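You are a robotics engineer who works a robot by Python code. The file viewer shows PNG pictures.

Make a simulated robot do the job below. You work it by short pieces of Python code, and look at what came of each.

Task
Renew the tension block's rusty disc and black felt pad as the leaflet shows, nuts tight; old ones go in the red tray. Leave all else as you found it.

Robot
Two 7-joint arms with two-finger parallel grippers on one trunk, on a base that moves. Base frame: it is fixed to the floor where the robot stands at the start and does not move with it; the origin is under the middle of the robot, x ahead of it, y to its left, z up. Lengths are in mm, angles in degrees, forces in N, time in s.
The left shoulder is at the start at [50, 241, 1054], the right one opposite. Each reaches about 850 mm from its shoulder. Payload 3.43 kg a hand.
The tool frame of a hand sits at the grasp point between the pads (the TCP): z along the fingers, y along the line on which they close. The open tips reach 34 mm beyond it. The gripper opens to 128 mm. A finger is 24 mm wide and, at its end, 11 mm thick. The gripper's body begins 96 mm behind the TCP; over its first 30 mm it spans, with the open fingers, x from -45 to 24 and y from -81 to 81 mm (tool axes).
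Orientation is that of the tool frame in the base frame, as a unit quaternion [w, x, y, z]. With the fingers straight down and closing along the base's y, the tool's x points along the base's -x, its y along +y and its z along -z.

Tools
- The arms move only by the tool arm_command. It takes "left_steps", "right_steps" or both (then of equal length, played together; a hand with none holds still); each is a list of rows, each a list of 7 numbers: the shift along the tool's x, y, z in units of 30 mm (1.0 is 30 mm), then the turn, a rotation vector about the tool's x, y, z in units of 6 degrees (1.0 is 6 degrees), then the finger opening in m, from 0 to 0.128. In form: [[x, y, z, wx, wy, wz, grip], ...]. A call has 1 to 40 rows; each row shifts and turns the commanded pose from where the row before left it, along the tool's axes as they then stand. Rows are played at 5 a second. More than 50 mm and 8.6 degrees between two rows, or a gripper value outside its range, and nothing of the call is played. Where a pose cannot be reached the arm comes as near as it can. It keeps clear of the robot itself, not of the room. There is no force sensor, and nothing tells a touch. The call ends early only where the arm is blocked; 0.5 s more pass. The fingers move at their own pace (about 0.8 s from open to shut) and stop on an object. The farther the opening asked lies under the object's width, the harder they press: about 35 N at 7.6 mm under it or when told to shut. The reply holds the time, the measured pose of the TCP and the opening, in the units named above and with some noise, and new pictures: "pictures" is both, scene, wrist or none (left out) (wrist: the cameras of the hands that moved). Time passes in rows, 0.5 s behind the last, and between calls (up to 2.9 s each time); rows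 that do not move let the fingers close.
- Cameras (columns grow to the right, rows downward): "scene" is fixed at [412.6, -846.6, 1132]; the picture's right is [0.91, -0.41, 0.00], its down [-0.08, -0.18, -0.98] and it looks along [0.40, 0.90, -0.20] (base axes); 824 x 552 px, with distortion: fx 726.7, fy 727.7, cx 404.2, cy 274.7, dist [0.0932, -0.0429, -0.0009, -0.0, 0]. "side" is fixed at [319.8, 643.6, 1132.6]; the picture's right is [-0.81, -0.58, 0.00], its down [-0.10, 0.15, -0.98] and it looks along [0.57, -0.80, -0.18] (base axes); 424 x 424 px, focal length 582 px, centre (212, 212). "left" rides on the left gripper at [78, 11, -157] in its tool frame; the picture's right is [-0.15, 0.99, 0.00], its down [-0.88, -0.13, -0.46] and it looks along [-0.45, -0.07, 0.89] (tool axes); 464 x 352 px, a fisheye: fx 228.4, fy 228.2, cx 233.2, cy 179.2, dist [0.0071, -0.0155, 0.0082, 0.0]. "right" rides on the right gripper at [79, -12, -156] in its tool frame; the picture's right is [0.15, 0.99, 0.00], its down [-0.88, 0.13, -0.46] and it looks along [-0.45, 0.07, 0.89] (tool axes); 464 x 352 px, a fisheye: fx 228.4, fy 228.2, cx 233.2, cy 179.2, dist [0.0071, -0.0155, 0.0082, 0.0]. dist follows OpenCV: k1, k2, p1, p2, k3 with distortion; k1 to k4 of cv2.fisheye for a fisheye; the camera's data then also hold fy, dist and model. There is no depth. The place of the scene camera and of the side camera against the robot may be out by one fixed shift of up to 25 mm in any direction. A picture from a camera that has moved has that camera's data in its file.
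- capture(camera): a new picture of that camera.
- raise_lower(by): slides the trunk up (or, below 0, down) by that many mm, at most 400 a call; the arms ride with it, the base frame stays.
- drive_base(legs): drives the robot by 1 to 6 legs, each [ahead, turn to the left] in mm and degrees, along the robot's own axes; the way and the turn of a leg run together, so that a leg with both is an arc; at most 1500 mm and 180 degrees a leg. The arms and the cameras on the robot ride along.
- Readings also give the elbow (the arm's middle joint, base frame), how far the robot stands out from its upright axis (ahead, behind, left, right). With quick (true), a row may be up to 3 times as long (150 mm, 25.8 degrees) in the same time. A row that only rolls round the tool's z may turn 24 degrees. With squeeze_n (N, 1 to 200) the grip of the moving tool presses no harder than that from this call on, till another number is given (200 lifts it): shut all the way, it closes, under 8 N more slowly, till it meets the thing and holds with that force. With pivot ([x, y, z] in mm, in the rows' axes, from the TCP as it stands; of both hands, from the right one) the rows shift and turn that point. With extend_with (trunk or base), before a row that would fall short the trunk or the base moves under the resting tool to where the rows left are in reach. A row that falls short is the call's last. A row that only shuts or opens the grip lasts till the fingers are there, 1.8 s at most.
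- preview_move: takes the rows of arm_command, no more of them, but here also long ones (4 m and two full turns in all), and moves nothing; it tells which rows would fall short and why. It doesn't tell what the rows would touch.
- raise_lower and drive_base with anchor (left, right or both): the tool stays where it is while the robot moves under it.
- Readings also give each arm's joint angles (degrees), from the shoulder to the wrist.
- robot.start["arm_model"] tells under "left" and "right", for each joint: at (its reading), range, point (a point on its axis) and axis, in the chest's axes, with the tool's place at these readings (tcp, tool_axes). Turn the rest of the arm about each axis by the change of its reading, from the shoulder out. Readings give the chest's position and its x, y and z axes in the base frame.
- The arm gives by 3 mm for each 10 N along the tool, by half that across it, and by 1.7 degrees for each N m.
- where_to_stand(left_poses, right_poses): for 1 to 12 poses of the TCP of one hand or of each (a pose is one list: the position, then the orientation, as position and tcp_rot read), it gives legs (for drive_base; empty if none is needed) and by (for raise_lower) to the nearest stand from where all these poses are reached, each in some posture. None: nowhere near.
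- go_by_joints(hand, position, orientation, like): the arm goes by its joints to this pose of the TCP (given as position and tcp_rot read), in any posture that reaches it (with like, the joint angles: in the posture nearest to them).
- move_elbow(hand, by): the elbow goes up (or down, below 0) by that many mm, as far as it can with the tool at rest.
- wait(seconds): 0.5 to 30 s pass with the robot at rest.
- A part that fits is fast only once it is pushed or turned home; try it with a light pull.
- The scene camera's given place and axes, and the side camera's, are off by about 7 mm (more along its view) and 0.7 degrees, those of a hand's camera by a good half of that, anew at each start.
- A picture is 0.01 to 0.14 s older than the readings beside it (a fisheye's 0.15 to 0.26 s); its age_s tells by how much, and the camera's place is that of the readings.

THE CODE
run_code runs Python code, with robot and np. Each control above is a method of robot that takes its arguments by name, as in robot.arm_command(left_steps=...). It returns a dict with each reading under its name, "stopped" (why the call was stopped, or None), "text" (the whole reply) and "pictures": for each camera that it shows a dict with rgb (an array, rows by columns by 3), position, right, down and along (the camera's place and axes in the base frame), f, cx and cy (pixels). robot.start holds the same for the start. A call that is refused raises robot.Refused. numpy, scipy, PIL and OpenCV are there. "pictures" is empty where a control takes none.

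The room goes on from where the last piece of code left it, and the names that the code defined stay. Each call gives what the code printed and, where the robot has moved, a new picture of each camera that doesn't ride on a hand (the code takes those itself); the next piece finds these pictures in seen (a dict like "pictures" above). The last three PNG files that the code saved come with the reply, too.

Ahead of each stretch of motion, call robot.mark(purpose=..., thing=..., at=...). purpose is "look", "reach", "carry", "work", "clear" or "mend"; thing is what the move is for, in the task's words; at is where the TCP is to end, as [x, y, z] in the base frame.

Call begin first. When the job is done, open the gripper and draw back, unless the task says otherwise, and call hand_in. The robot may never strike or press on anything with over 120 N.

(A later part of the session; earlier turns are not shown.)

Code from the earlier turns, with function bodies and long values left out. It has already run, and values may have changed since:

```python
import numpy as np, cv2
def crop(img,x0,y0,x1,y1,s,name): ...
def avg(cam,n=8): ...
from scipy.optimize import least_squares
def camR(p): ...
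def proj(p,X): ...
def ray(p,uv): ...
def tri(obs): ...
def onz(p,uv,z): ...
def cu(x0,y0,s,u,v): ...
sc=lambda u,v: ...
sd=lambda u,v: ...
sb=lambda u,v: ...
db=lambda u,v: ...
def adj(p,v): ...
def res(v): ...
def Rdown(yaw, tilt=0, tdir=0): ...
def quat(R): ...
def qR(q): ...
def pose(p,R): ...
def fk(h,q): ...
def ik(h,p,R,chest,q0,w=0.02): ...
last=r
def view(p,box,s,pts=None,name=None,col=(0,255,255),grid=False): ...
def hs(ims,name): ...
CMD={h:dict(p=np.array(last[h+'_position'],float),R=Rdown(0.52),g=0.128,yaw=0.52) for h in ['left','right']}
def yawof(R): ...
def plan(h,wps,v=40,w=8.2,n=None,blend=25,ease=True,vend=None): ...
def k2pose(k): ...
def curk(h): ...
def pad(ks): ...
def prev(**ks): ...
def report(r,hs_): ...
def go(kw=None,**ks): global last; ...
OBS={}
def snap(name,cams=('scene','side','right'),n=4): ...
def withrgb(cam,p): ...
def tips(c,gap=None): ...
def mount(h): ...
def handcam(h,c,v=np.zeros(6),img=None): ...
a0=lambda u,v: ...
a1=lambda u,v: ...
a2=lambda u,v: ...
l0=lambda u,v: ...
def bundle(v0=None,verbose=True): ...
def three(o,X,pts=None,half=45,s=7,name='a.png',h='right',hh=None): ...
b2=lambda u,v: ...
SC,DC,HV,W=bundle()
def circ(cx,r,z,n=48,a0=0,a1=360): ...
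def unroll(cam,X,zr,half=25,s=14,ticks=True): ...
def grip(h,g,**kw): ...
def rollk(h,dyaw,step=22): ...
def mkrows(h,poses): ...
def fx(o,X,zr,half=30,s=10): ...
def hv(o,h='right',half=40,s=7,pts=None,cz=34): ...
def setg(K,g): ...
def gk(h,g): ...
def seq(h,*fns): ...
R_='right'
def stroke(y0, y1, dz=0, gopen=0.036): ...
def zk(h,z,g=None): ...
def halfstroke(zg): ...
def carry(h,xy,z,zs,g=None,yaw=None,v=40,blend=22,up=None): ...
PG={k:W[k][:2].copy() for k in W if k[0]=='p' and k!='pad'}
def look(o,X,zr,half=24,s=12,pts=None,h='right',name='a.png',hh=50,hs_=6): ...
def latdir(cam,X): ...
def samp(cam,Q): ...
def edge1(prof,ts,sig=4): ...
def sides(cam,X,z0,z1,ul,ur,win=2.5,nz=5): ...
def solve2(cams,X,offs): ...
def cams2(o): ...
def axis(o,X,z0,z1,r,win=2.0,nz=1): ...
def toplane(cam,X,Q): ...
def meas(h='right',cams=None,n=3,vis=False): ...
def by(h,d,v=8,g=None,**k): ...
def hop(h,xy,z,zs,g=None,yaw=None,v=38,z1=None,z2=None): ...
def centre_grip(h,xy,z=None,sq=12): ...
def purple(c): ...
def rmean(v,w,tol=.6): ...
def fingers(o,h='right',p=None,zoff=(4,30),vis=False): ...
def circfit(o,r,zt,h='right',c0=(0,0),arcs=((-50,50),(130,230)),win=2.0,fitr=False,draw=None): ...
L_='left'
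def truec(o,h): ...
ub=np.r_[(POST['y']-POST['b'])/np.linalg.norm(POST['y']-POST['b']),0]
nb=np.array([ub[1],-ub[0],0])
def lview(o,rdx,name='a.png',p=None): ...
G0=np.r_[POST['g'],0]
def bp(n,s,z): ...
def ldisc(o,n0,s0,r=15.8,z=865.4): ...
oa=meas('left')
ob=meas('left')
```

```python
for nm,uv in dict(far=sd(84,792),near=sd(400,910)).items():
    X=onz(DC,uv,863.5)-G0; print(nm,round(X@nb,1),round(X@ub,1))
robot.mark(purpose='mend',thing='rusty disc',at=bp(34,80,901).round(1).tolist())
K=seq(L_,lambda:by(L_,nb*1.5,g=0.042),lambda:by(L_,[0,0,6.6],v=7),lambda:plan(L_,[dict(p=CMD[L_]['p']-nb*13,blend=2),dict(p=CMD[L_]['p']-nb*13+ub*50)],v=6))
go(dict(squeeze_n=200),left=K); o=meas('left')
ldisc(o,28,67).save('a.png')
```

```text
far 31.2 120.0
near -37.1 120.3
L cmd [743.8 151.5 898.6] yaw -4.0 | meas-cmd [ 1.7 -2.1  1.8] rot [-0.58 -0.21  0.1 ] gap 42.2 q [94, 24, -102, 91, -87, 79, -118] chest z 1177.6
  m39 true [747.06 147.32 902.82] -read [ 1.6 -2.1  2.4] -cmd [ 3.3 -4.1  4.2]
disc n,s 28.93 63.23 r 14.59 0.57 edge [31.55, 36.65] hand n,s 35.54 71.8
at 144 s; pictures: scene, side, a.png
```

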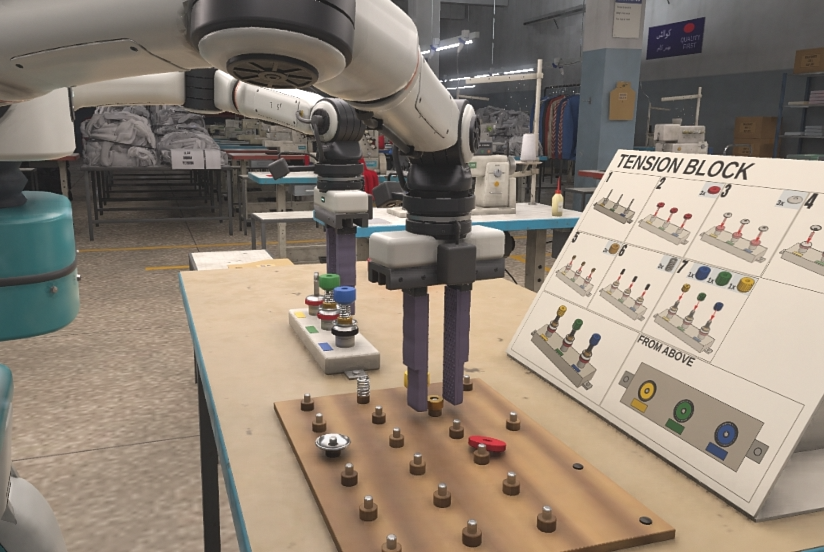

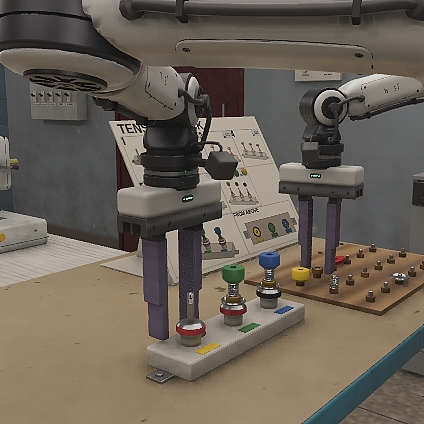

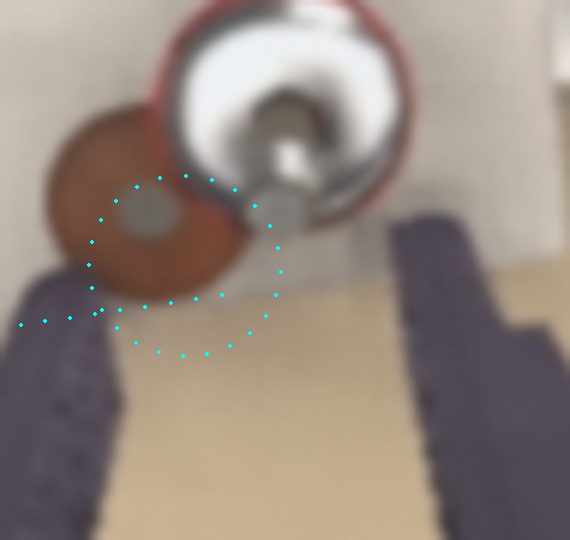

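```python
def ldisc(o,n0,s0,r=15.9,z=865.4,arcs=((0,359),),win=4.0):
    p=np.array(o['read']['left_position'])+[1.0,.3,1.4]; R=o['cmd'][L_]['R']; cam=handcam('left',dict(p=p,R=R),HV['left'],o['left'])
    # coarse: best match of a rust-coloured disc
    ns=np.arange(-30,30.1,.5); A,B=np.meshgrid(n0+ns,s0+ns,indexing='ij'); Q=G0+A[...,None]*nb+B[...,None]*ub+[0,0,z]; I=samp(cam,Q)
    m=((I[...,0]>1.35*I[...,1])&(I[...,1]>1.08*I[...,2])&(I[...,0]<175)).astype(np.float32)
    yy,xx=np.mgrid[-40:41,-40:41]*.5; rr=np.hypot(xx,yy); k=((rr<r)&(rr>6))*1.0-((rr>r+.5)&(rr<r+4))*2.0
    sc_=cv2.filter2D(m,-1,k.astype(np.float32),borderType=cv2.BORDER_CONSTANT); i,j=np.unravel_index(np.argmax(sc_),sc_.shape); c=np.array([A[i,j],B[i,j]])
    an=np.radians(np.arange(0,360,6)); 
    for it in range(2):
        ts=np.arange(-2.5,2.51,.1); es=[];N=[]
        for a in an:
            aa=a+np.radians([-3,0,3]); Q=G0+(c[0]+np.cos(aa)[:,None]*(r+ts))[...,None]*nb+(c[1]+np.sin(aa)[:,None]*(r+ts))[...,None]*ub+[0,0,z]
            pr=samp(cam,Q).mean(0)
            if pr[0,0]>1.25*pr[0,1] and pr[0,1]>pr[0,2] and pr[-1,1]>pr[0,1]+25: es.append(edge1(pr,ts)[0]);N.append([np.cos(a),np.sin(a)])
        if len(es)>8: c=c+least_squares(lambda v:np.r_[np.array(N)@v-es,v*.2],[0,0],loss='cauchy',f_scale=.3).x
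    hn,hs_=(p-G0)@nb,(p-G0)@ub; ed=[]
    for s_ in (c[1]-24,c[1]+24):
        ts=np.arange(31,39,.1); Q=bp(0,s_,864.3)[None,None]+ts[None,:,None]*nb+np.linspace(-2,2,5)[:,None,None]*ub; ed.append(round(edge1(samp(cam,Q).mean(0),ts)[0],2))
    print('disc n,s',c.round(2),len(es),'edge',ed,'hand n,s',round(hn,2),round(hs_,2),'z',round(p[2],1)); o['disc']=c; o['hand']=np.array([hn,hs_])
    return view(cam,(180,105,285,200),6,np.vstack([circ(bp(c[0],c[1],0),r,z,24),[bp(35,s_,864.3) for s_ in range(-20,121,4)],[bp(n_,120,864.3) for n_ in range(-35,36,4)]]))
im0=ldisc(o,20,58); d=o['disc']
ang=24; dv=np.array([np.cos(np.radians(ang)),np.sin(np.radians(ang))]); lat=np.array([-dv[1],dv[0]])
tc=d+dv*2.0-lat*1.5
def fing_clear(tc,ang,gap,hw=12.5):
    dv=np.array([np.cos(np.radians(ang)),np.sin(np.radians(ang))]); lat=np.array([-dv[1],dv[0]]); out=[]
    for c in (np.array([0,0.]),np.array([0,79.85])):
        q=c-tc; a=abs(q@dv); b=abs(q@lat); da=max(gap/2-a,a-gap/2-12.5,0); db=max(b-hw,0); out.append(round(np.hypot(da,db)-17,1))
    return out
print(tc,[fing_clear(tc+dv*t,ang,42) for t in (0,5,10,15,20,22)])
im0.save('a.png')
```

```text
disc n,s [18.   59.86] 40 edge [32.27, 36.31] hand n,s 35.34 71.78 z 901.8
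[20.43370647 59.29985526] [[np.float64(17.6), np.float64(1.1)], [np.float64(19.3), np.float64(-1.3)], [np.float64(21.5), np.float64(-2.4)], [np.float64(24.3), np.float64(-2.4)], [np.float64(27.4), np.float64(-2.4)], [np.float64(28.7), np.float64(-2.4)]]
at 144 s; pictures: a.png
```

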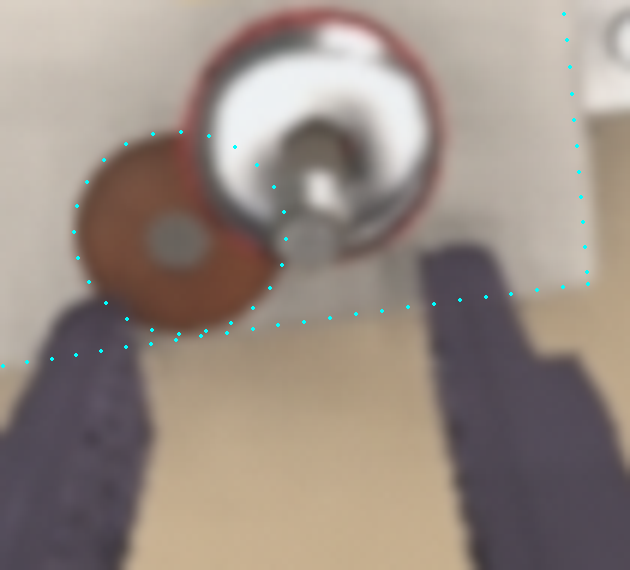

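```python
OLn=np.array([2.6,0.3])   # true minus commanded, block coordinates
def lp(ns,z): return bp(ns[0]-OLn[0],ns[1]-OLn[1],z)
def checkpath(K):
    out=[]
    for k in K:
        X=k[:3]-G0; out.append(min(fing_clear(np.array([X@nb,X@ub])+OLn,k[3]+94,k[6]*1000)))
    return np.round(out,1)
ang=45; dv=np.array([1,1.])/np.sqrt(2); lat=np.array([-dv[1],dv[0]]); d=np.array([18.6,59.2])
tc=d+dv*1.0-lat*3.6
K=seq(L_,lambda:plan(L_,[dict(p=lp((36,64),900),blend=2),dict(p=lp((37,60),907),blend=3),dict(p=lp((33,55),907),yaw=-40,blend=3),dict(p=lp(tc,906),yaw=-49,blend=1)],v=8),lambda:zk(L_,897.8),lambda:by(L_,(nb+ub)/np.sqrt(2)*15,v=2.5))
print(checkpath(K)); prev(left=K)
```

```text
[ 8.9  7.3  7.6  9.9 12.2 14.5 14.2 10.8  9.   8.8  8.8  9.6  9.6  7.9
  6.3  4.9  3.8  3.1  2.9]
{'left': 19} every row is in reach
at 144 s; pictures: scene, side
```

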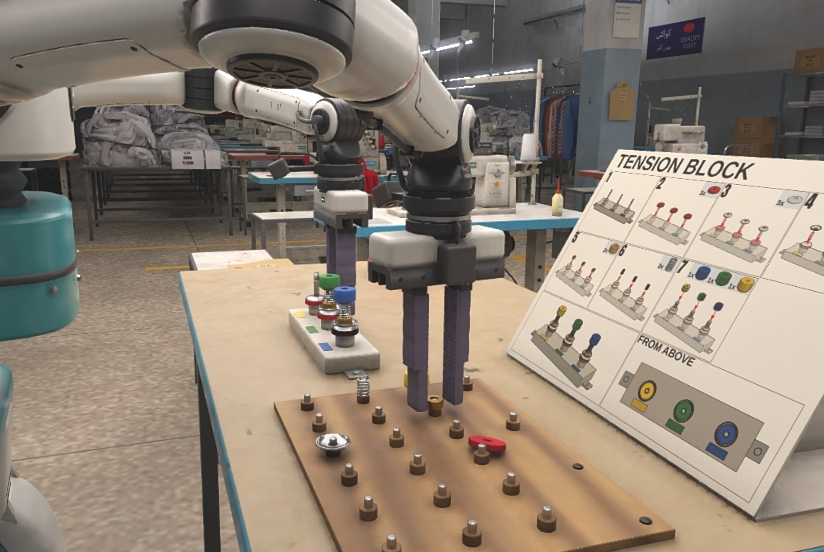

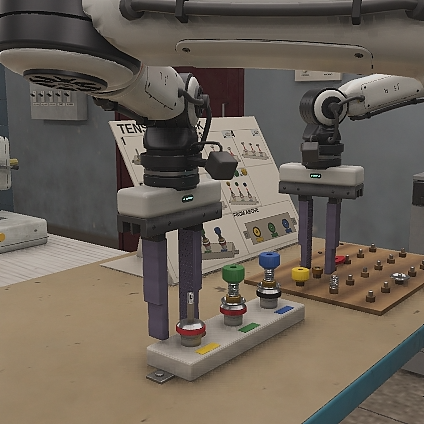

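```python
robot.mark(purpose='mend',thing='rusty disc',at=bp(32.5,68,900.5).round(1).tolist())
go(left=K); o=meas('left')
ldisc(o,25,66).save('a.png')
```

```text
L cmd [740.7 146.  897.8] yaw -49.0 | meas-cmd [0.6 0.3 2.5] rot [-0.06  0.15  0.07] gap 41.6 q [94, 24, -102, 92, -86, 79, -162] chest z 1170.8
  m40 true [740.98 147.79 899.85] -read [-0.3  1.5 -0.4] -cmd [0.2 1.8 2.1]
disc n,s [28.76 63.58] 43 edge [36.45, 36.9] hand n,s 31.37 68.4 z 901.7
at 148 s; pictures: scene, side, a.png
```

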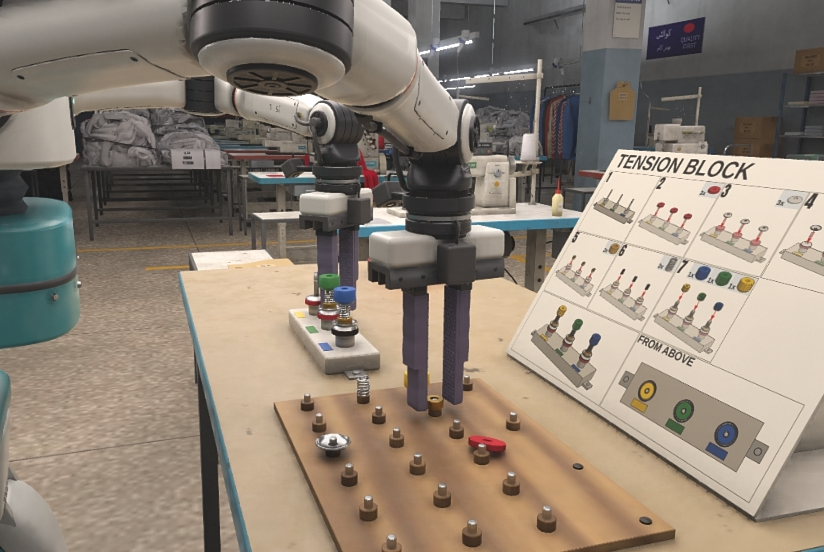

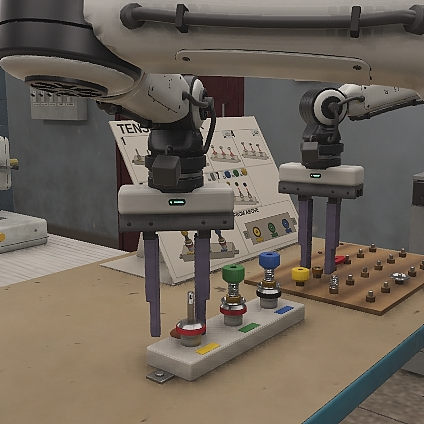

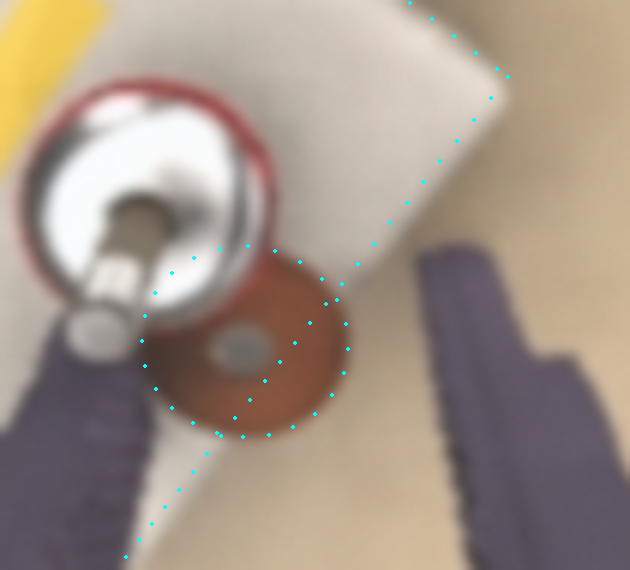

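```python
K=seq(L_,lambda:by(L_,(nb+ub)/np.sqrt(2)*5.5,v=2.0),lambda:by(L_,-(nb+ub)/np.sqrt(2)*4.5,v=5),lambda:plan(L_,[dict(p=lp((32,69.5),897.9),yaw=-4)],v=8))
print(checkpath(K))
go(left=K); o=meas('left')
ldisc(o,30,69).save('a.png')
```

```text
[ 2.6  2.2  1.9  1.9  2.6  3.6  5.9  8.8 11.8 11.5  8.2  6.   5.2]
L cmd [740.4 147.5 897.9] yaw -4.0 | meas-cmd [ 1.2 -0.   0.2] rot [-0.   -0.11  0.1 ] gap 41.6 q [94, 24, -103, 92, -86, 79, -117] chest z 1174.7
  m41 true [741.9  148.7  900.02] -read [0.3 1.2 1.9] -cmd [1.5 1.2 2.1]
disc n,s [33.01 69.87] 46 edge [37.67, 34.07] hand n,s 31.58 69.62 z 899.5
at 151 s; pictures: scene, side, a.png
```

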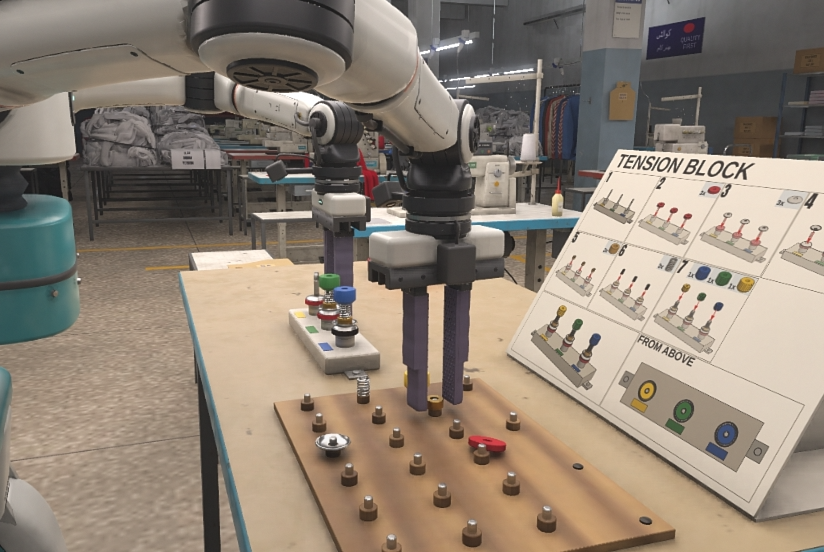

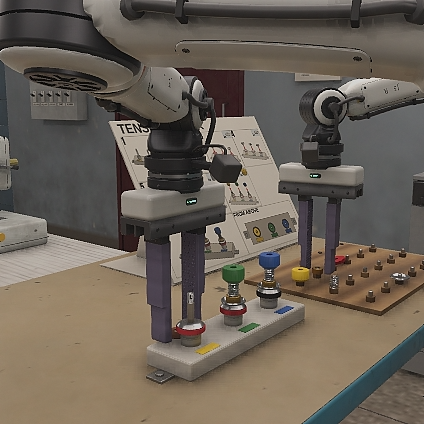

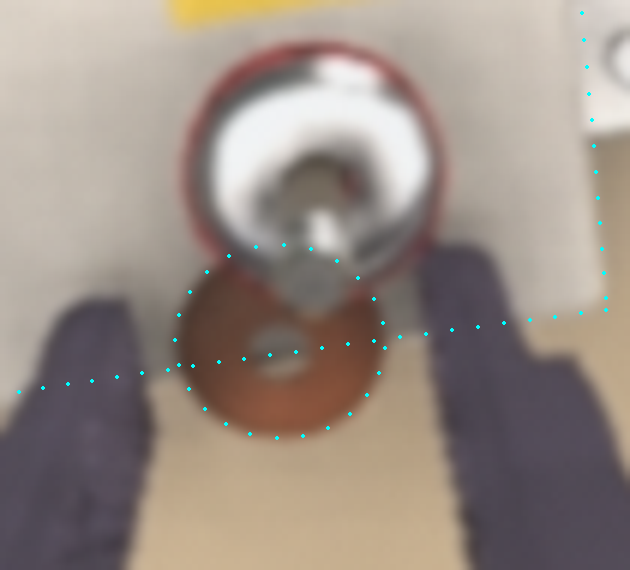

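```python
K=seq(L_,lambda:plan(L_,[dict(p=CMD[L_]['p']+nb*0.5+ub*3+[0,0,0.4],yaw=8)],v=8),lambda:by(L_,ub*15-nb*0.5,v=3))
print(checkpath(K))
go(left=K); o=meas('left')
ldisc(o,31,80).save('a.png')
```

```text
[ 3.6  2.1  2.6  3.7  5.3  7.1  9.  11.  12.  11.7]
L cmd [741.6 165.5 898.3] yaw 8.0 | meas-cmd [-0.7  1.5  2.3] rot [ 0.01 -0.11  0.15] gap 41.7 q [95, 27, -103, 93, -86, 79, -107] chest z 1174.7
  m42 true [742.7  167.66 901.24] -read [1.8 0.7 0.6] -cmd [1.1 2.2 2.9]
disc n,s [31.5  82.81] 33 edge [31.77, 35.65] hand n,s 29.54 89.02 z 902.0
at 153 s; pictures: scene, side, a.png
```

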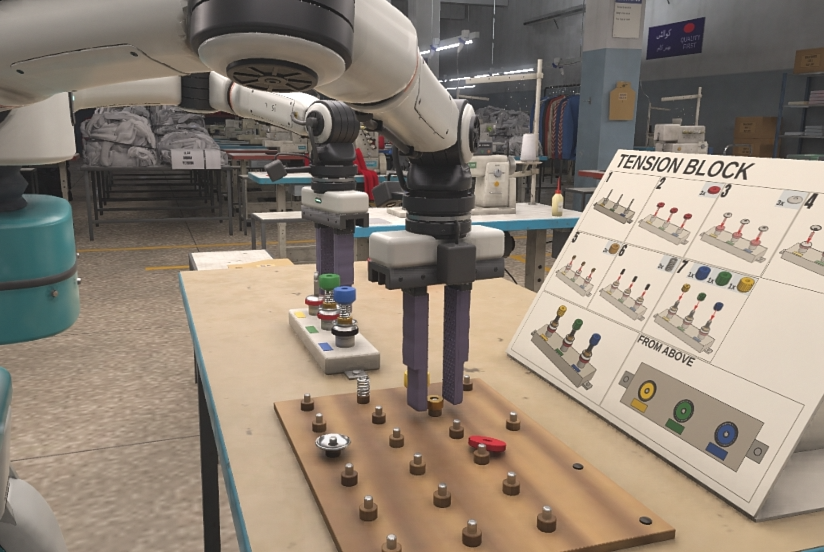

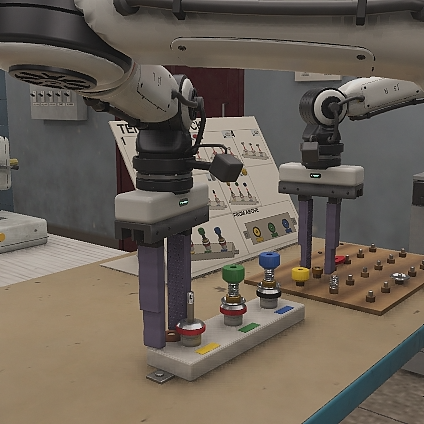

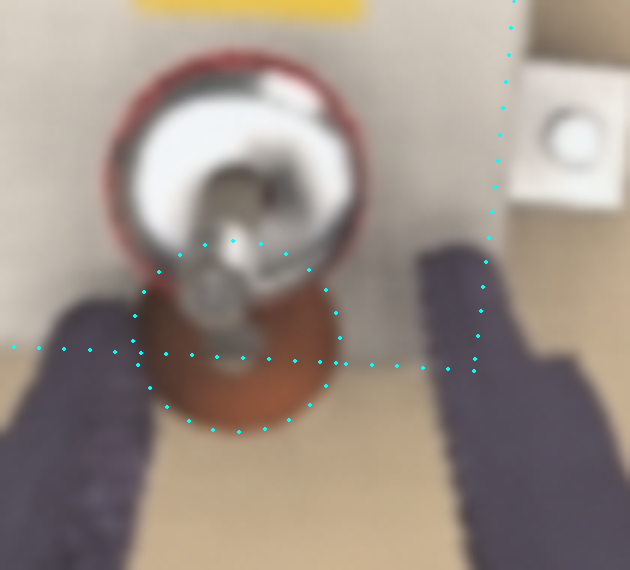

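```python
K=plan(L_,[dict(p=CMD[L_]['p']+nb*0.3+ub*19+[0,0,-0.3],yaw=1)],v=3)
print(checkpath(K))
go(left=K); o=meas('left')
ldisc(o,31,100).save('a.png')
```

```text
[11.   9.8  8.2  7.   6.   5.3  5.1  5.   5. ]
L cmd [743.3 184.4 898. ] yaw 1.0 | meas-cmd [-0.6  0.2  0.8] rot [-0.34 -0.12  0.26] gap 41.7 q [95, 30, -103, 94, -87, 79, -116] chest z 1174.7
  m43 true [745.08 185.17 900.83] -read [2.4 0.6 2. ] -cmd [1.8 0.7 2.8]
disc n,s [29.18 99.9 ] 52 edge [32.5, 37.31] hand n,s 30.11 106.7 z 900.2
at 156 s; pictures: scene, side, a.png
```

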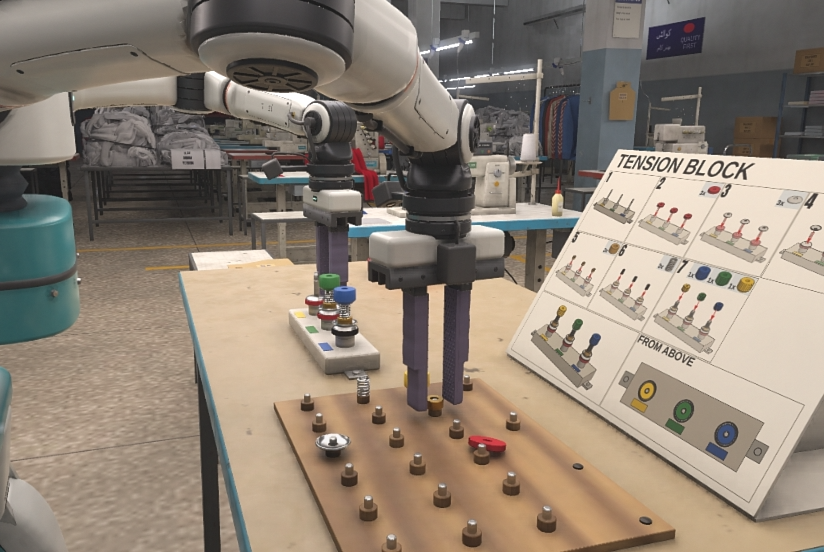

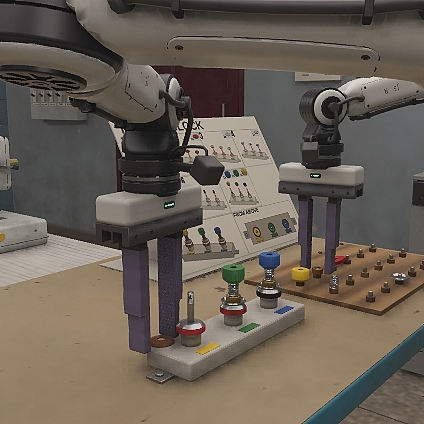

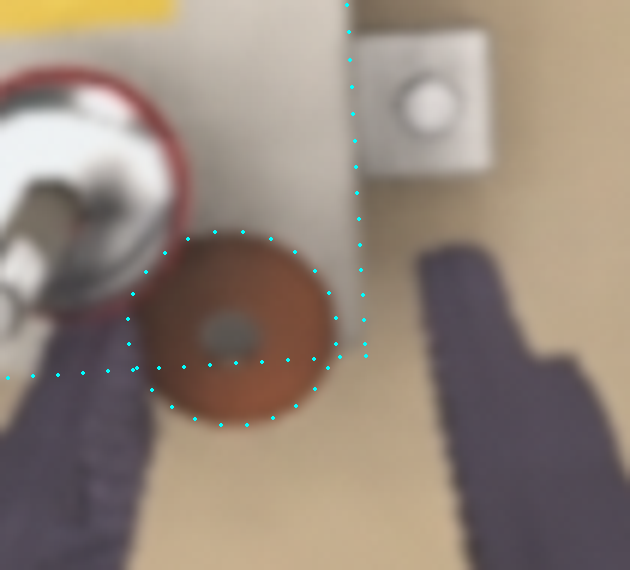

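```python
K=seq(L_,lambda:plan(L_,[dict(p=CMD[L_]['p']+nb*1.6+ub*2,yaw=-7)],v=8),lambda:by(L_,ub*12.5+nb*0.6,v=2))
print(checkpath(K))
go(left=K); o=meas('left')
hs([ldisc(o,30,114),view(withrgb(DC,o['side']),(125,315,195,385),8)],'a.png')
```

```text
[2.9 2.9 2.8 2.8 3.  3.3 3.7 4.3 4.7 4.9]
L cmd [746.4 198.7 898. ] yaw -7.0 | meas-cmd [ 1.4 -0.2  1.8] rot [-0.35 -0.09  0.12] gap 41.7 q [94, 32, -103, 94, -87, 79, -126] chest z 1174.7
  m44 true [747.53 199.91 900.73] -read [-0.3  1.4  0.9] -cmd [1.1 1.2 2.7]
disc n,s [ 31.72 114.85] 35 edge [34.5, 34.7] hand n,s 34.24 120.92 z 901.2
at 158 s; pictures: scene, side, a.png
```

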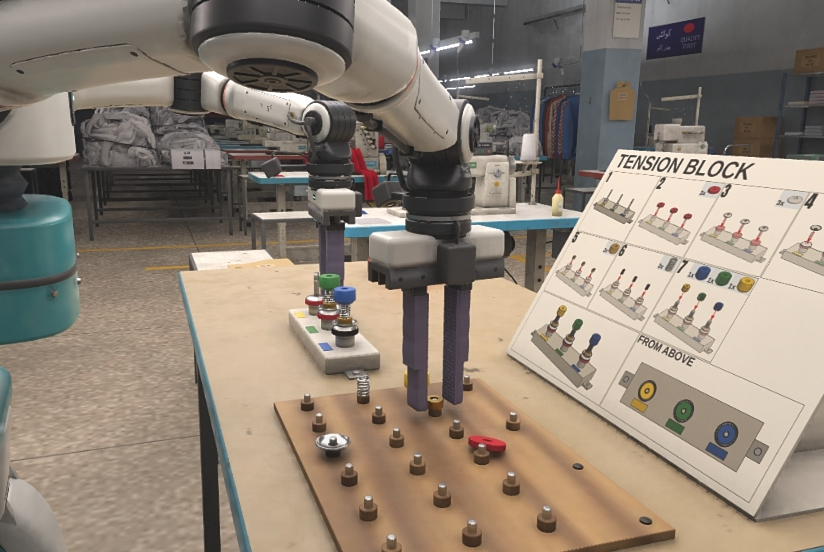

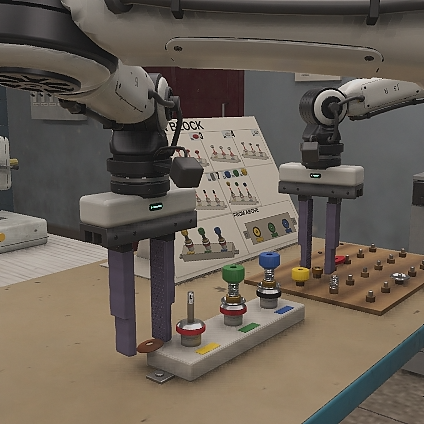

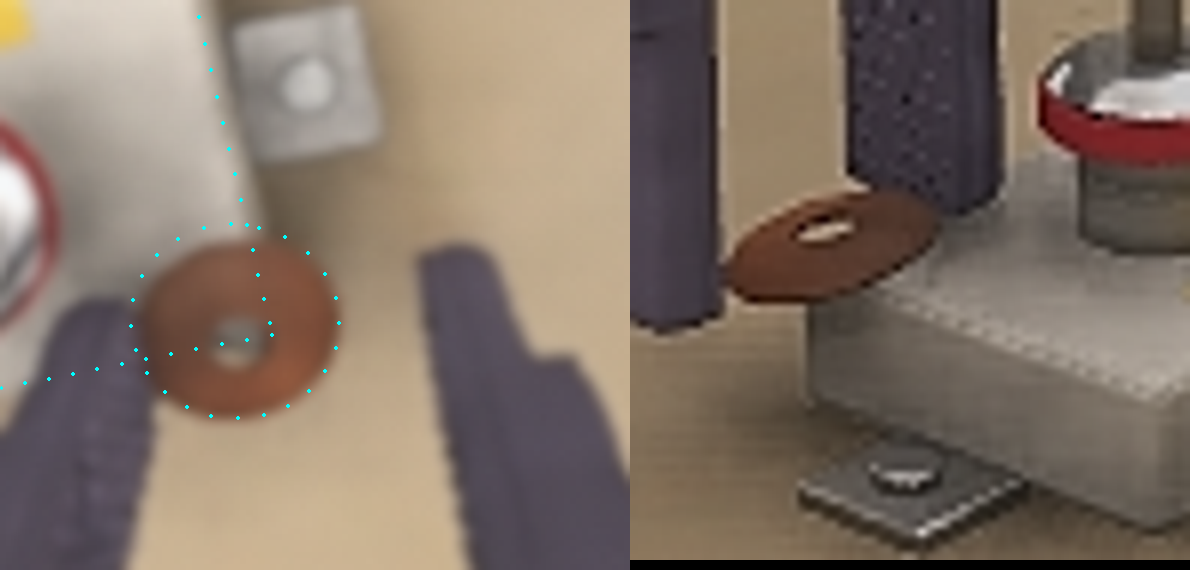

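```python
cam=handcam('left',dict(p=o['true'],R=CMD[L_]['R']),HV['left'],o['left']); dc=withrgb(DC,o['side'])
def rustmask(I): I=I.astype(np.float32); return (I[...,0]>1.3*I[...,1])&(I[...,1]>1.05*I[...,2])&(I[...,0]<185)
def ringpts(v,r=15.9,n=48):
    c=bp(v[0],v[1],v[2]); N=np.array([0,0,1.])+nb*v[3]+ub*v[4]; N/=np.linalg.norm(N); a=np.cross(ub,N);a/=np.linalg.norm(a); b=np.cross(N,a); t=np.linspace(0,2*np.pi,n,endpoint=False)
    return c+r*(np.cos(t)[:,None]*a+np.sin(t)[:,None]*b),c+4.2*N
hp=[cu(180,105,6,*x) for x in [(240,241),(300,255),(335,310),(310,385),(236,419),(170,398),(180,262)]]
sp=[cu(125,315,8,x-630,y) for x,y in [(724,278),(770,302),(830,296),(890,268),(941,215),(905,191)]]
def f(v):
    Rg,hc=ringpts(v[:5],n=720); out=[]
    c2=dict(cam); c2['position']=cam['position']+nb*v[5]+ub*v[6]
    for cm,pts in ((c2,hp),(dc,sp)):
        uv=proj(cm,Rg); out+=[np.min(np.linalg.norm(uv-p_,axis=1)) for p_ in pts]
    out+=list(proj(c2,hc)[0]-cu(180,105,6,236,342))+list(proj(dc,hc)[0]-cu(125,315,8,827-630,229))+[v[5]/2,v[6]/2]
    return np.array(out)
s_=least_squares(f,[33,115,862,.2,.2,0,0],diff_step=1e-3,x_scale=[1,1,1,.05,.05,1,1]); print(s_.x.round(2),np.abs(s_.fun).max()); v=s_.x
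print('hand',((o['true']-G0)@nb).round(1),((o['true']-G0)@ub).round(1))
blk=[bp(35,t,864.8) for t in range(80,121,4)]+[bp(t,120,864.8) for t in range(-35,36,4)]
hs([view(cam,(180,105,285,200),6,np.vstack([ringpts(v)[0],blk])),view(dc,(125,315,195,385),8,np.vstack([ringpts(v)[0],blk]))],'a.png')
```

```text
[ 3.1040e+01  1.1490e+02  8.6404e+02  2.1000e-01  1.7000e-01 -9.1000e-01
 -6.5000e-01] 0.9207721330898769
hand 32.9 121.9
at 158 s; pictures: a.png
```

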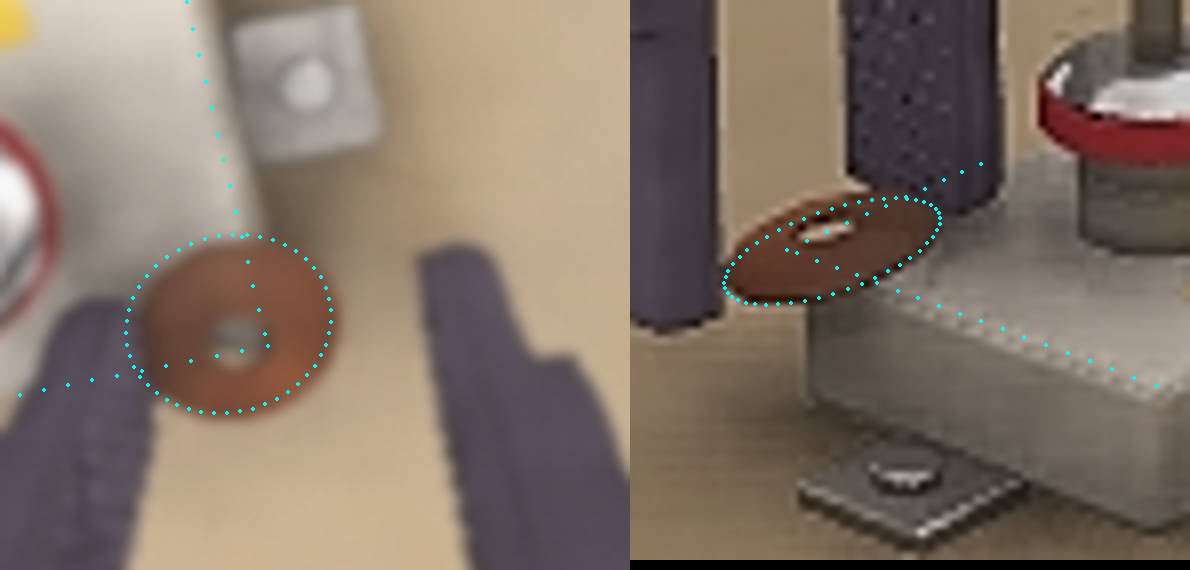

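```python
OLn=np.array([1.7,1.2])
robot.mark(purpose='mend',thing='rusty disc',at=bp(34.3,117.9,892).round(1).tolist())
K=seq(L_,lambda:by(L_,-ub*3.5,v=2,g=0.045),lambda:plan(L_,[dict(p=lp((34.3,117.9),898.5),yaw=38)],v=8),lambda:plan(L_,[dict(p=lp((34.3,117.9),889.8))],v=4))
print(checkpath(K))
go(left=K); o=meas('left')
print('hand',((o['true']-G0)@nb).round(1),((o['true']-G0)@ub).round(1))
hs([hv(o,'left',45,7),view(withrgb(DC,o['side']),(125,315,195,385),8,ringpts(v,n=16)[0])],'a.png')
```

```text
[ 3.5  2.7  4.2  7.6 12.  15.6 18.7 22.  24.3 25.1 25.1 25.1 25.1 25.1]
L cmd [746.9 194.7 889.8] yaw 38.0 | meas-cmd [ 0.4 -0.4 -0.1] rot [ 0.07 -0.22  0.07] gap 44.4 q [95, 30, -105, 94, -87, 77, -80] chest z 1171.6
  m45 true [748.   195.44 891.61] -read [0.7 1.1 1.9] -cmd [1.1 0.7 1.8]
hand 33.7 117.5
at 161 s; pictures: scene, side, a.png
```

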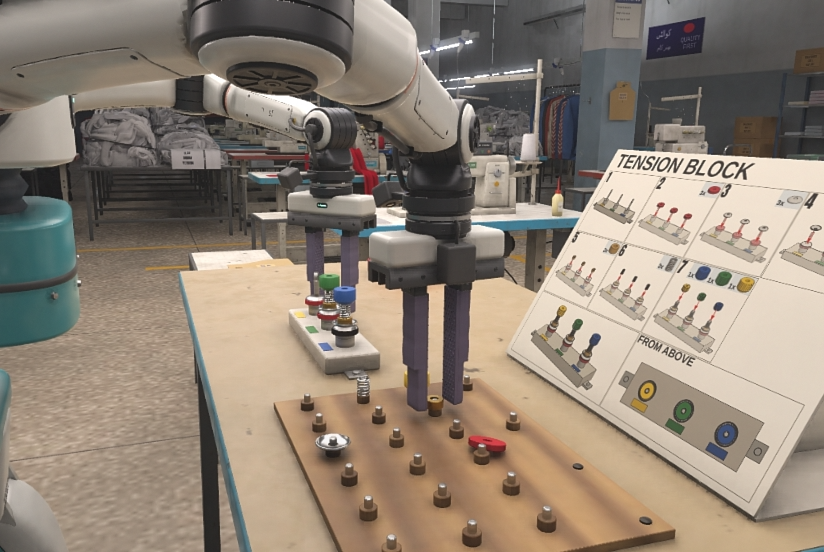

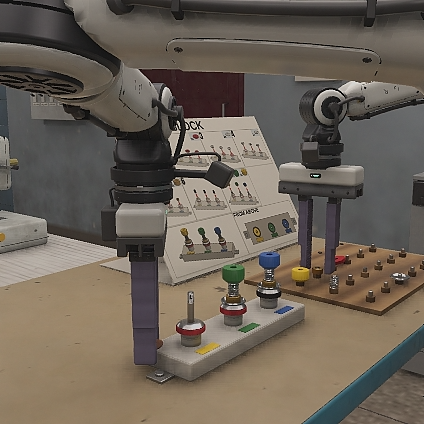

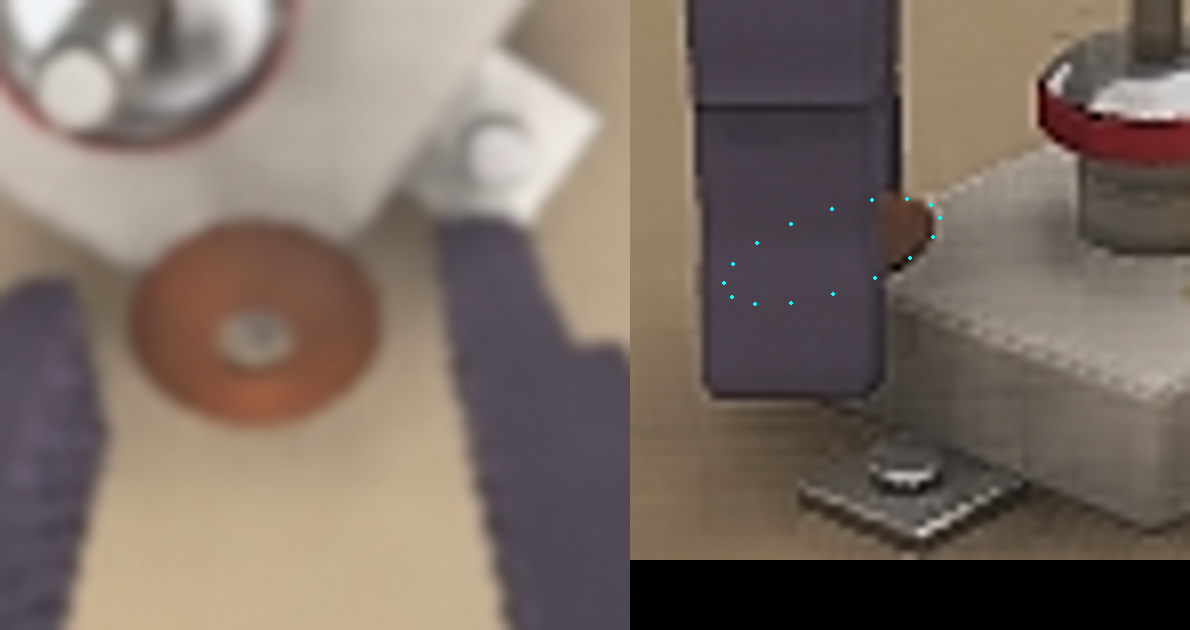

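```python
R=CMD[L_]['R']
go(dict(squeeze_n=7),left=seq(L_,lambda:by(L_,-R[:,1]*1.1-R[:,0]*0.6),lambda:gk(L_,0.0),lambda:gk(L_,0.0))); oa=meas('left')
if last['left_finger_gap']>27:
    go(left=by(L_,[0,0,10],v=4)); ob=meas('left')
else: ob=oa
hs([hv(oa,'left',40,7),hv(ob,'left',40,7),view(withrgb(DC,ob['side']),(125,305,195,375),8)],'a.png')
```

```text
L cmd [748.  194.2 889.8] yaw 38.0 | meas-cmd [0.6 0.1 0.3] rot [ 0.07 -0.22  0.07] gap 29.0 q [95, 30, -105, 93, -87, 77, -80] chest z 1171.6
  m46 true [751.07 192.89 890.61] -read [ 2.5 -1.4  0.5] -cmd [ 3.  -1.3  0.8]
L cmd [748.  194.2 899.8] yaw 38.0 | meas-cmd [2.2 1.4 0.5] rot [-0.07 -0.15 -0.08] gap 29.0 q [96, 30, -104, 93, -86, 78, -80] chest z 1171.6
  m47 true [750.55 194.81 900.54] -read [ 0.4 -0.8  0.2] -cmd [2.5 0.6 0.7]
at 164 s; pictures: scene, side, a.png
```

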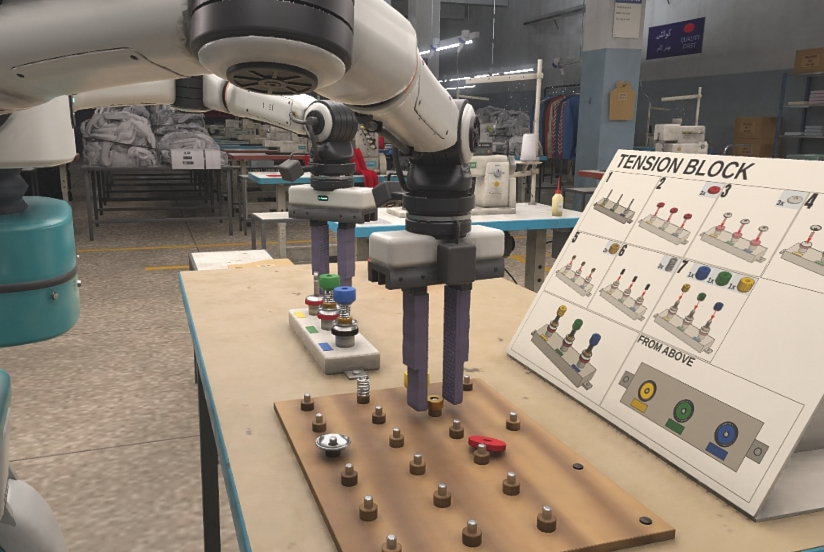

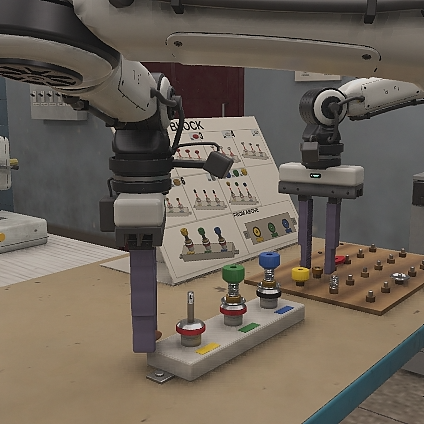

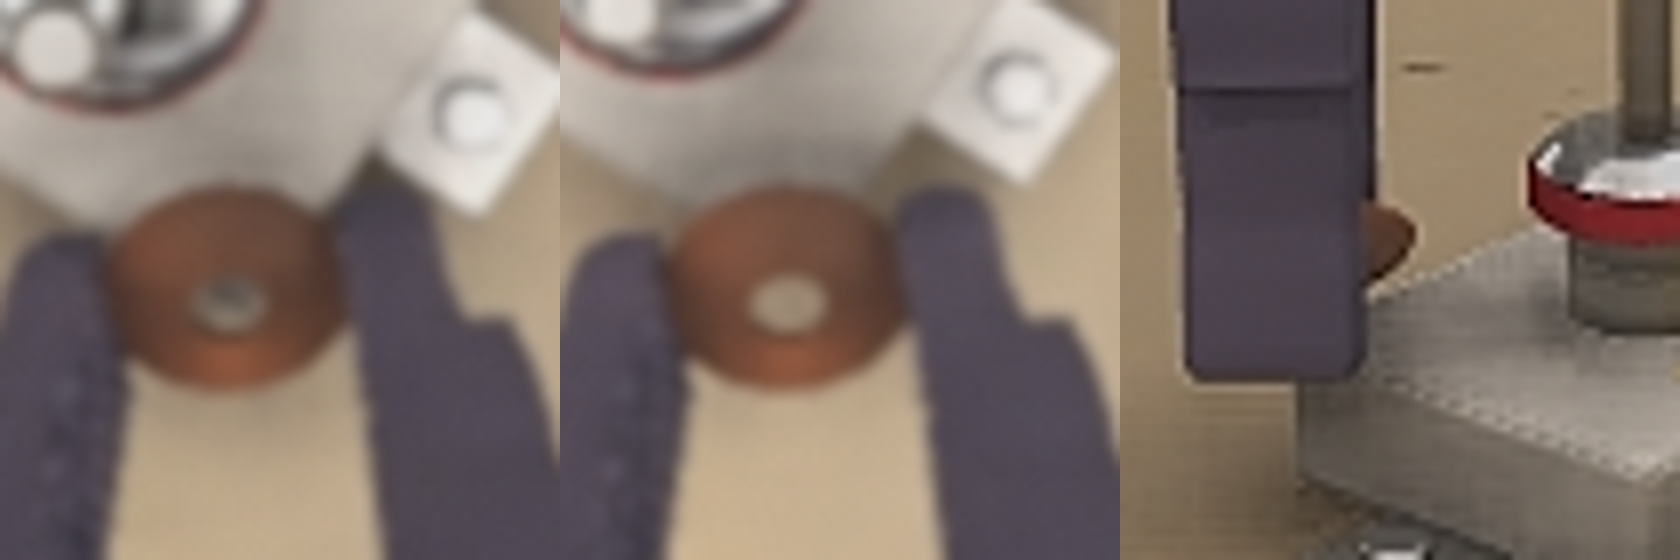

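```python
q=OBS['o1']; cam=handcam('left',dict(p=np.array(q['read']['left_position'])+[1,.5,1.2],R=q['cmd']['left']['R']),HV['left'],q['left'])
l3=lambda u,v:cu(0,0,3,u,v)
TC=[]
for a,b in [(l3(340,324),sc(762,183)),(l3(227,372),sc(1030,160)),(l3(292,535),sc(840,92)),(l3(402,493),sc(587,112))]:
    X,e=tri([(cam,a),(SC,b)]); TC.append(X); print(X.round(0),e)
TC=np.array(TC); tcen=TC.mean(0); print(tcen)
def tipat(X,yaw,tilt,tdir): return np.array(X)-Rdown(yaw,tilt,tdir)@[0,0,35]
for tilt in (12,18,24):
    e=tipat([tcen[0]-8,tcen[1]-22,852],8,tilt,10)
    K=plan(L_,[dict(p=CMD[L_]['p']+[8,10,45],blend=25),dict(p=e+[-8,-3,50],yaw=8,tilt=tilt,tdir=10,blend=25),dict(p=e)],v=32)
    print(tilt,e.round(0)); prev(left=K)
```

```text
[926. 379. 869.] [array([-2.5,  0.1]), array([-2.4,  1.3])]
[1026.  388.  869.] [array([-0.3,  0. ]), array([-0.3,  0.2])]
[1018.  521.  869.] [array([-0.4,  0.1]), array([-0.4,  0.3])]
[915. 503. 870.] [array([-2.3,  0.2]), array([-2.3,  1. ])]
[971.26992702 447.82388982 869.14577803]
12 [956. 425. 886.]
{'left': 14} every row is in reach
18 [953. 424. 885.]
{'left': 14} every row is in reach
24 [949. 423. 884.]
{'left': 14} every row is in reach
at 164 s; pictures: scene, side
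```

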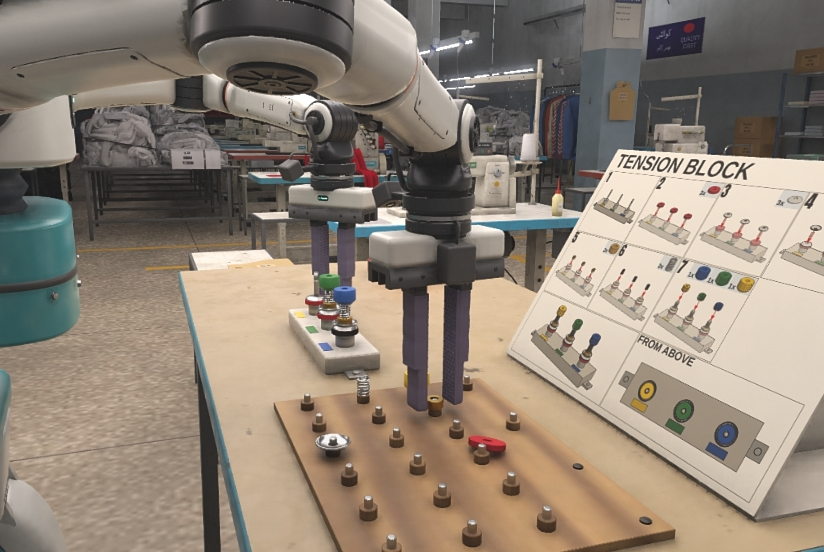

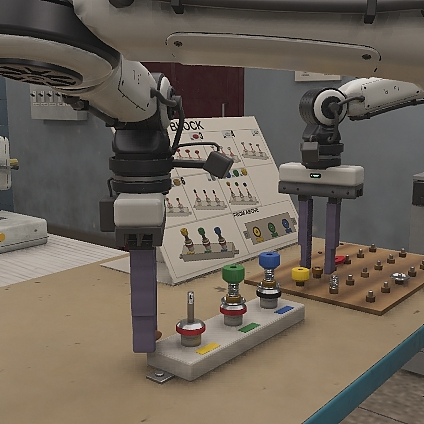

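```python
e=tipat([964,468,851],8,16,12)-[1.5,0.5,1.5]
robot.mark(purpose='carry',thing='rusty disc',at=e.round(1).tolist())
K=plan(L_,[dict(p=CMD[L_]['p']+[8,12,45],blend=25),dict(p=e+[-8,-3,55],yaw=8,tilt=16,tdir=12,blend=25),dict(p=e)],v=30)
go(left=K); o=snap('tray1',('scene','side','left'))
hs([view(o['left'],(130,60,340,260),3),view(o['scene'],(350,200,460,300),6)],'a.png')
```

```text
L cmd [953.1 465.5 883.1] yaw 8.0 | meas-cmd [0.1 3.2 1.2] rot [0.02 0.09 0.34] gap 29.0 q [86, 29, -98, 31, -87, 66, -170] chest z 1174.8
at 168 s; pictures: scene, side, a.png
```

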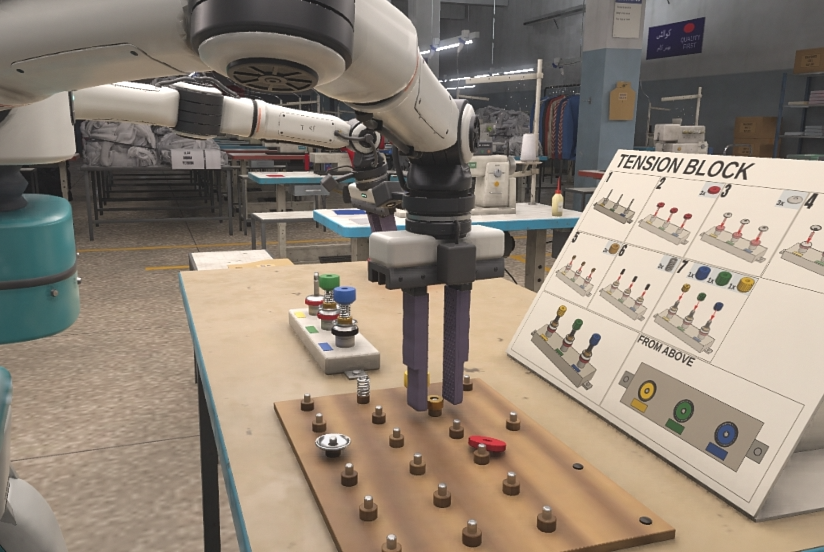

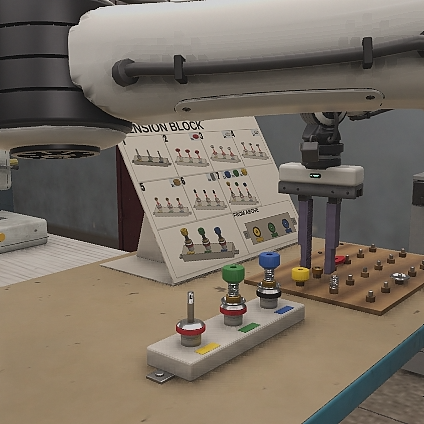

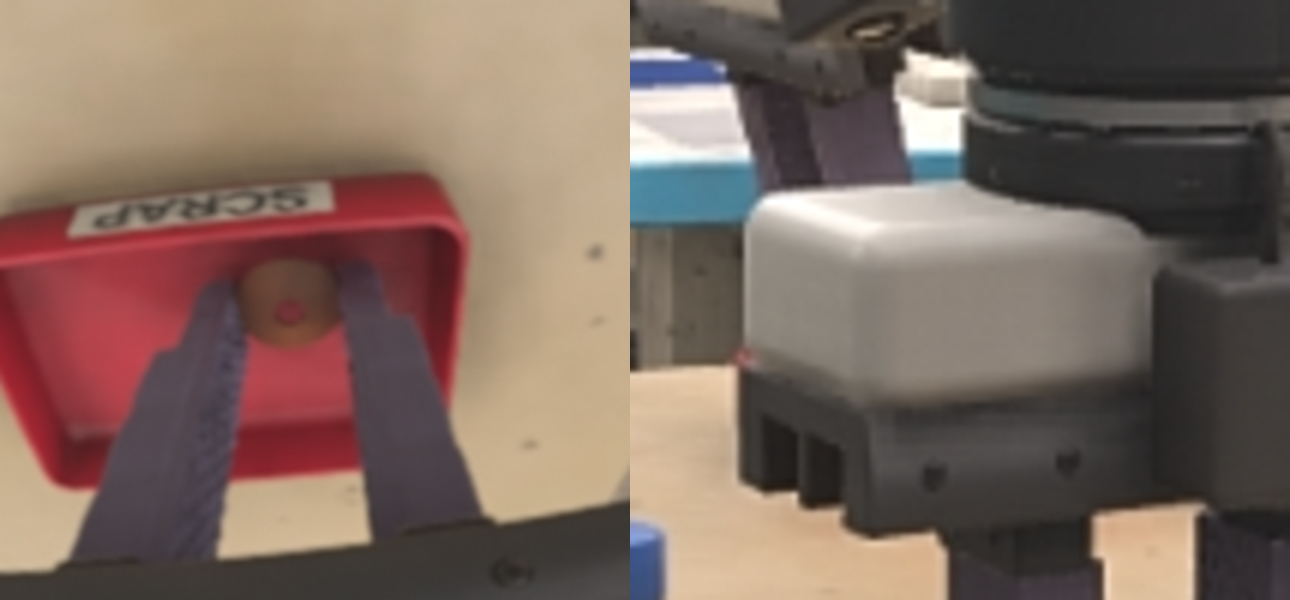

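```python
go(left=by(L_,[0,0,-2.5]))
robot.mark(purpose='clear',thing='rusty disc',at=[760,440,1080])
go(dict(squeeze_n=200),left=gk(L_,0.040))
K=plan(L_,[dict(p=CMD[L_]['p']+[-12,-2,60],blend=25),dict(p=[860,455,1010],yaw=35,tilt=8,tdir=12)],v=35)
go(left=K); ot=snap('tray2',('left',))
robot.mark(purpose='reach',thing='new disc',at=[*PG['p02'].round(1),890])
kl=plan(L_,[dict(p=[720,440,1090],yaw=90,tilt=0,g=0.044)],v=35)
kr=hop(R_,PG['p02']+[2.6,-1.0],897,945,g=0.044)
go(left=kl,right=kr); o=meas(vis=True)
zt=o['true'][2]-860.3
print('disc',circfit(o,15.8,zt,arcs=((-60,60),(120,240)),fitr=True,win=2.5),'peg in tool',(CMD[R_]['R'].T@(np.r_[PG['p02'],0]-o['true']))[:2].round(2))
hs([view(ot['left'],(130,40,340,240),2)]+fx(o,np.r_[PG['p02'],0],(843,888),30,9)+[hv(o,'right',32,7)],'a.png')
```

```text
L cmd [953.1 465.5 880.6] yaw 8.0 | meas-cmd [-1.1  2.5  1.2] rot [0.02 0.09 0.34] gap 29.0 q [86, 30, -98, 31, -87, 66, -170] chest z 1174.7
L cmd [953.1 465.5 880.6] yaw 8.0 | meas-cmd [-1.1  2.4  1.1] rot [0.02 0.09 0.34] gap 40.0 q [86, 30, -98, 31, -87, 66, -170] chest z 1174.7
L cmd [ 860.  455. 1010.] yaw 35.0 | meas-cmd [-0.8  3.1  1.5] rot [-0.19 -0.25 -0.14] gap 40.0 q [104, 47, -101, 64, -85, 86, -129] chest z 1174.5
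L cmd [ 720.  440. 1090.] yaw 90.0 | meas-cmd [-1.8  1.3  2.4] rot [-0.08 -0.24  0.16] gap 44.1 q [119, 62, -101, 92, -76, 104, -60] chest z 1172.8
R cmd [ 605.8 -253.5  897. ] yaw -85.0 | meas-cmd [-2.7 -0.3 -1.9] rot [-0.16 -0.01 -0.38] gap 44.2 q [105, 76, -115, 129, -94, 80, -42] chest z 1172.8
  width err [0.74 0.74] dz [ 0.21 -0.23] [50. 48.]
  m48 true [ 605.02 -253.03  897.01] -read [1.9 0.8 1.9] -cmd [-0.8  0.5  0. ]
disc (array([-0.17, -1.86]), 15.18, 0.11) peg in tool [ 0.69 -1.77]
at 174 s; pictures: scene, side, a.png
```

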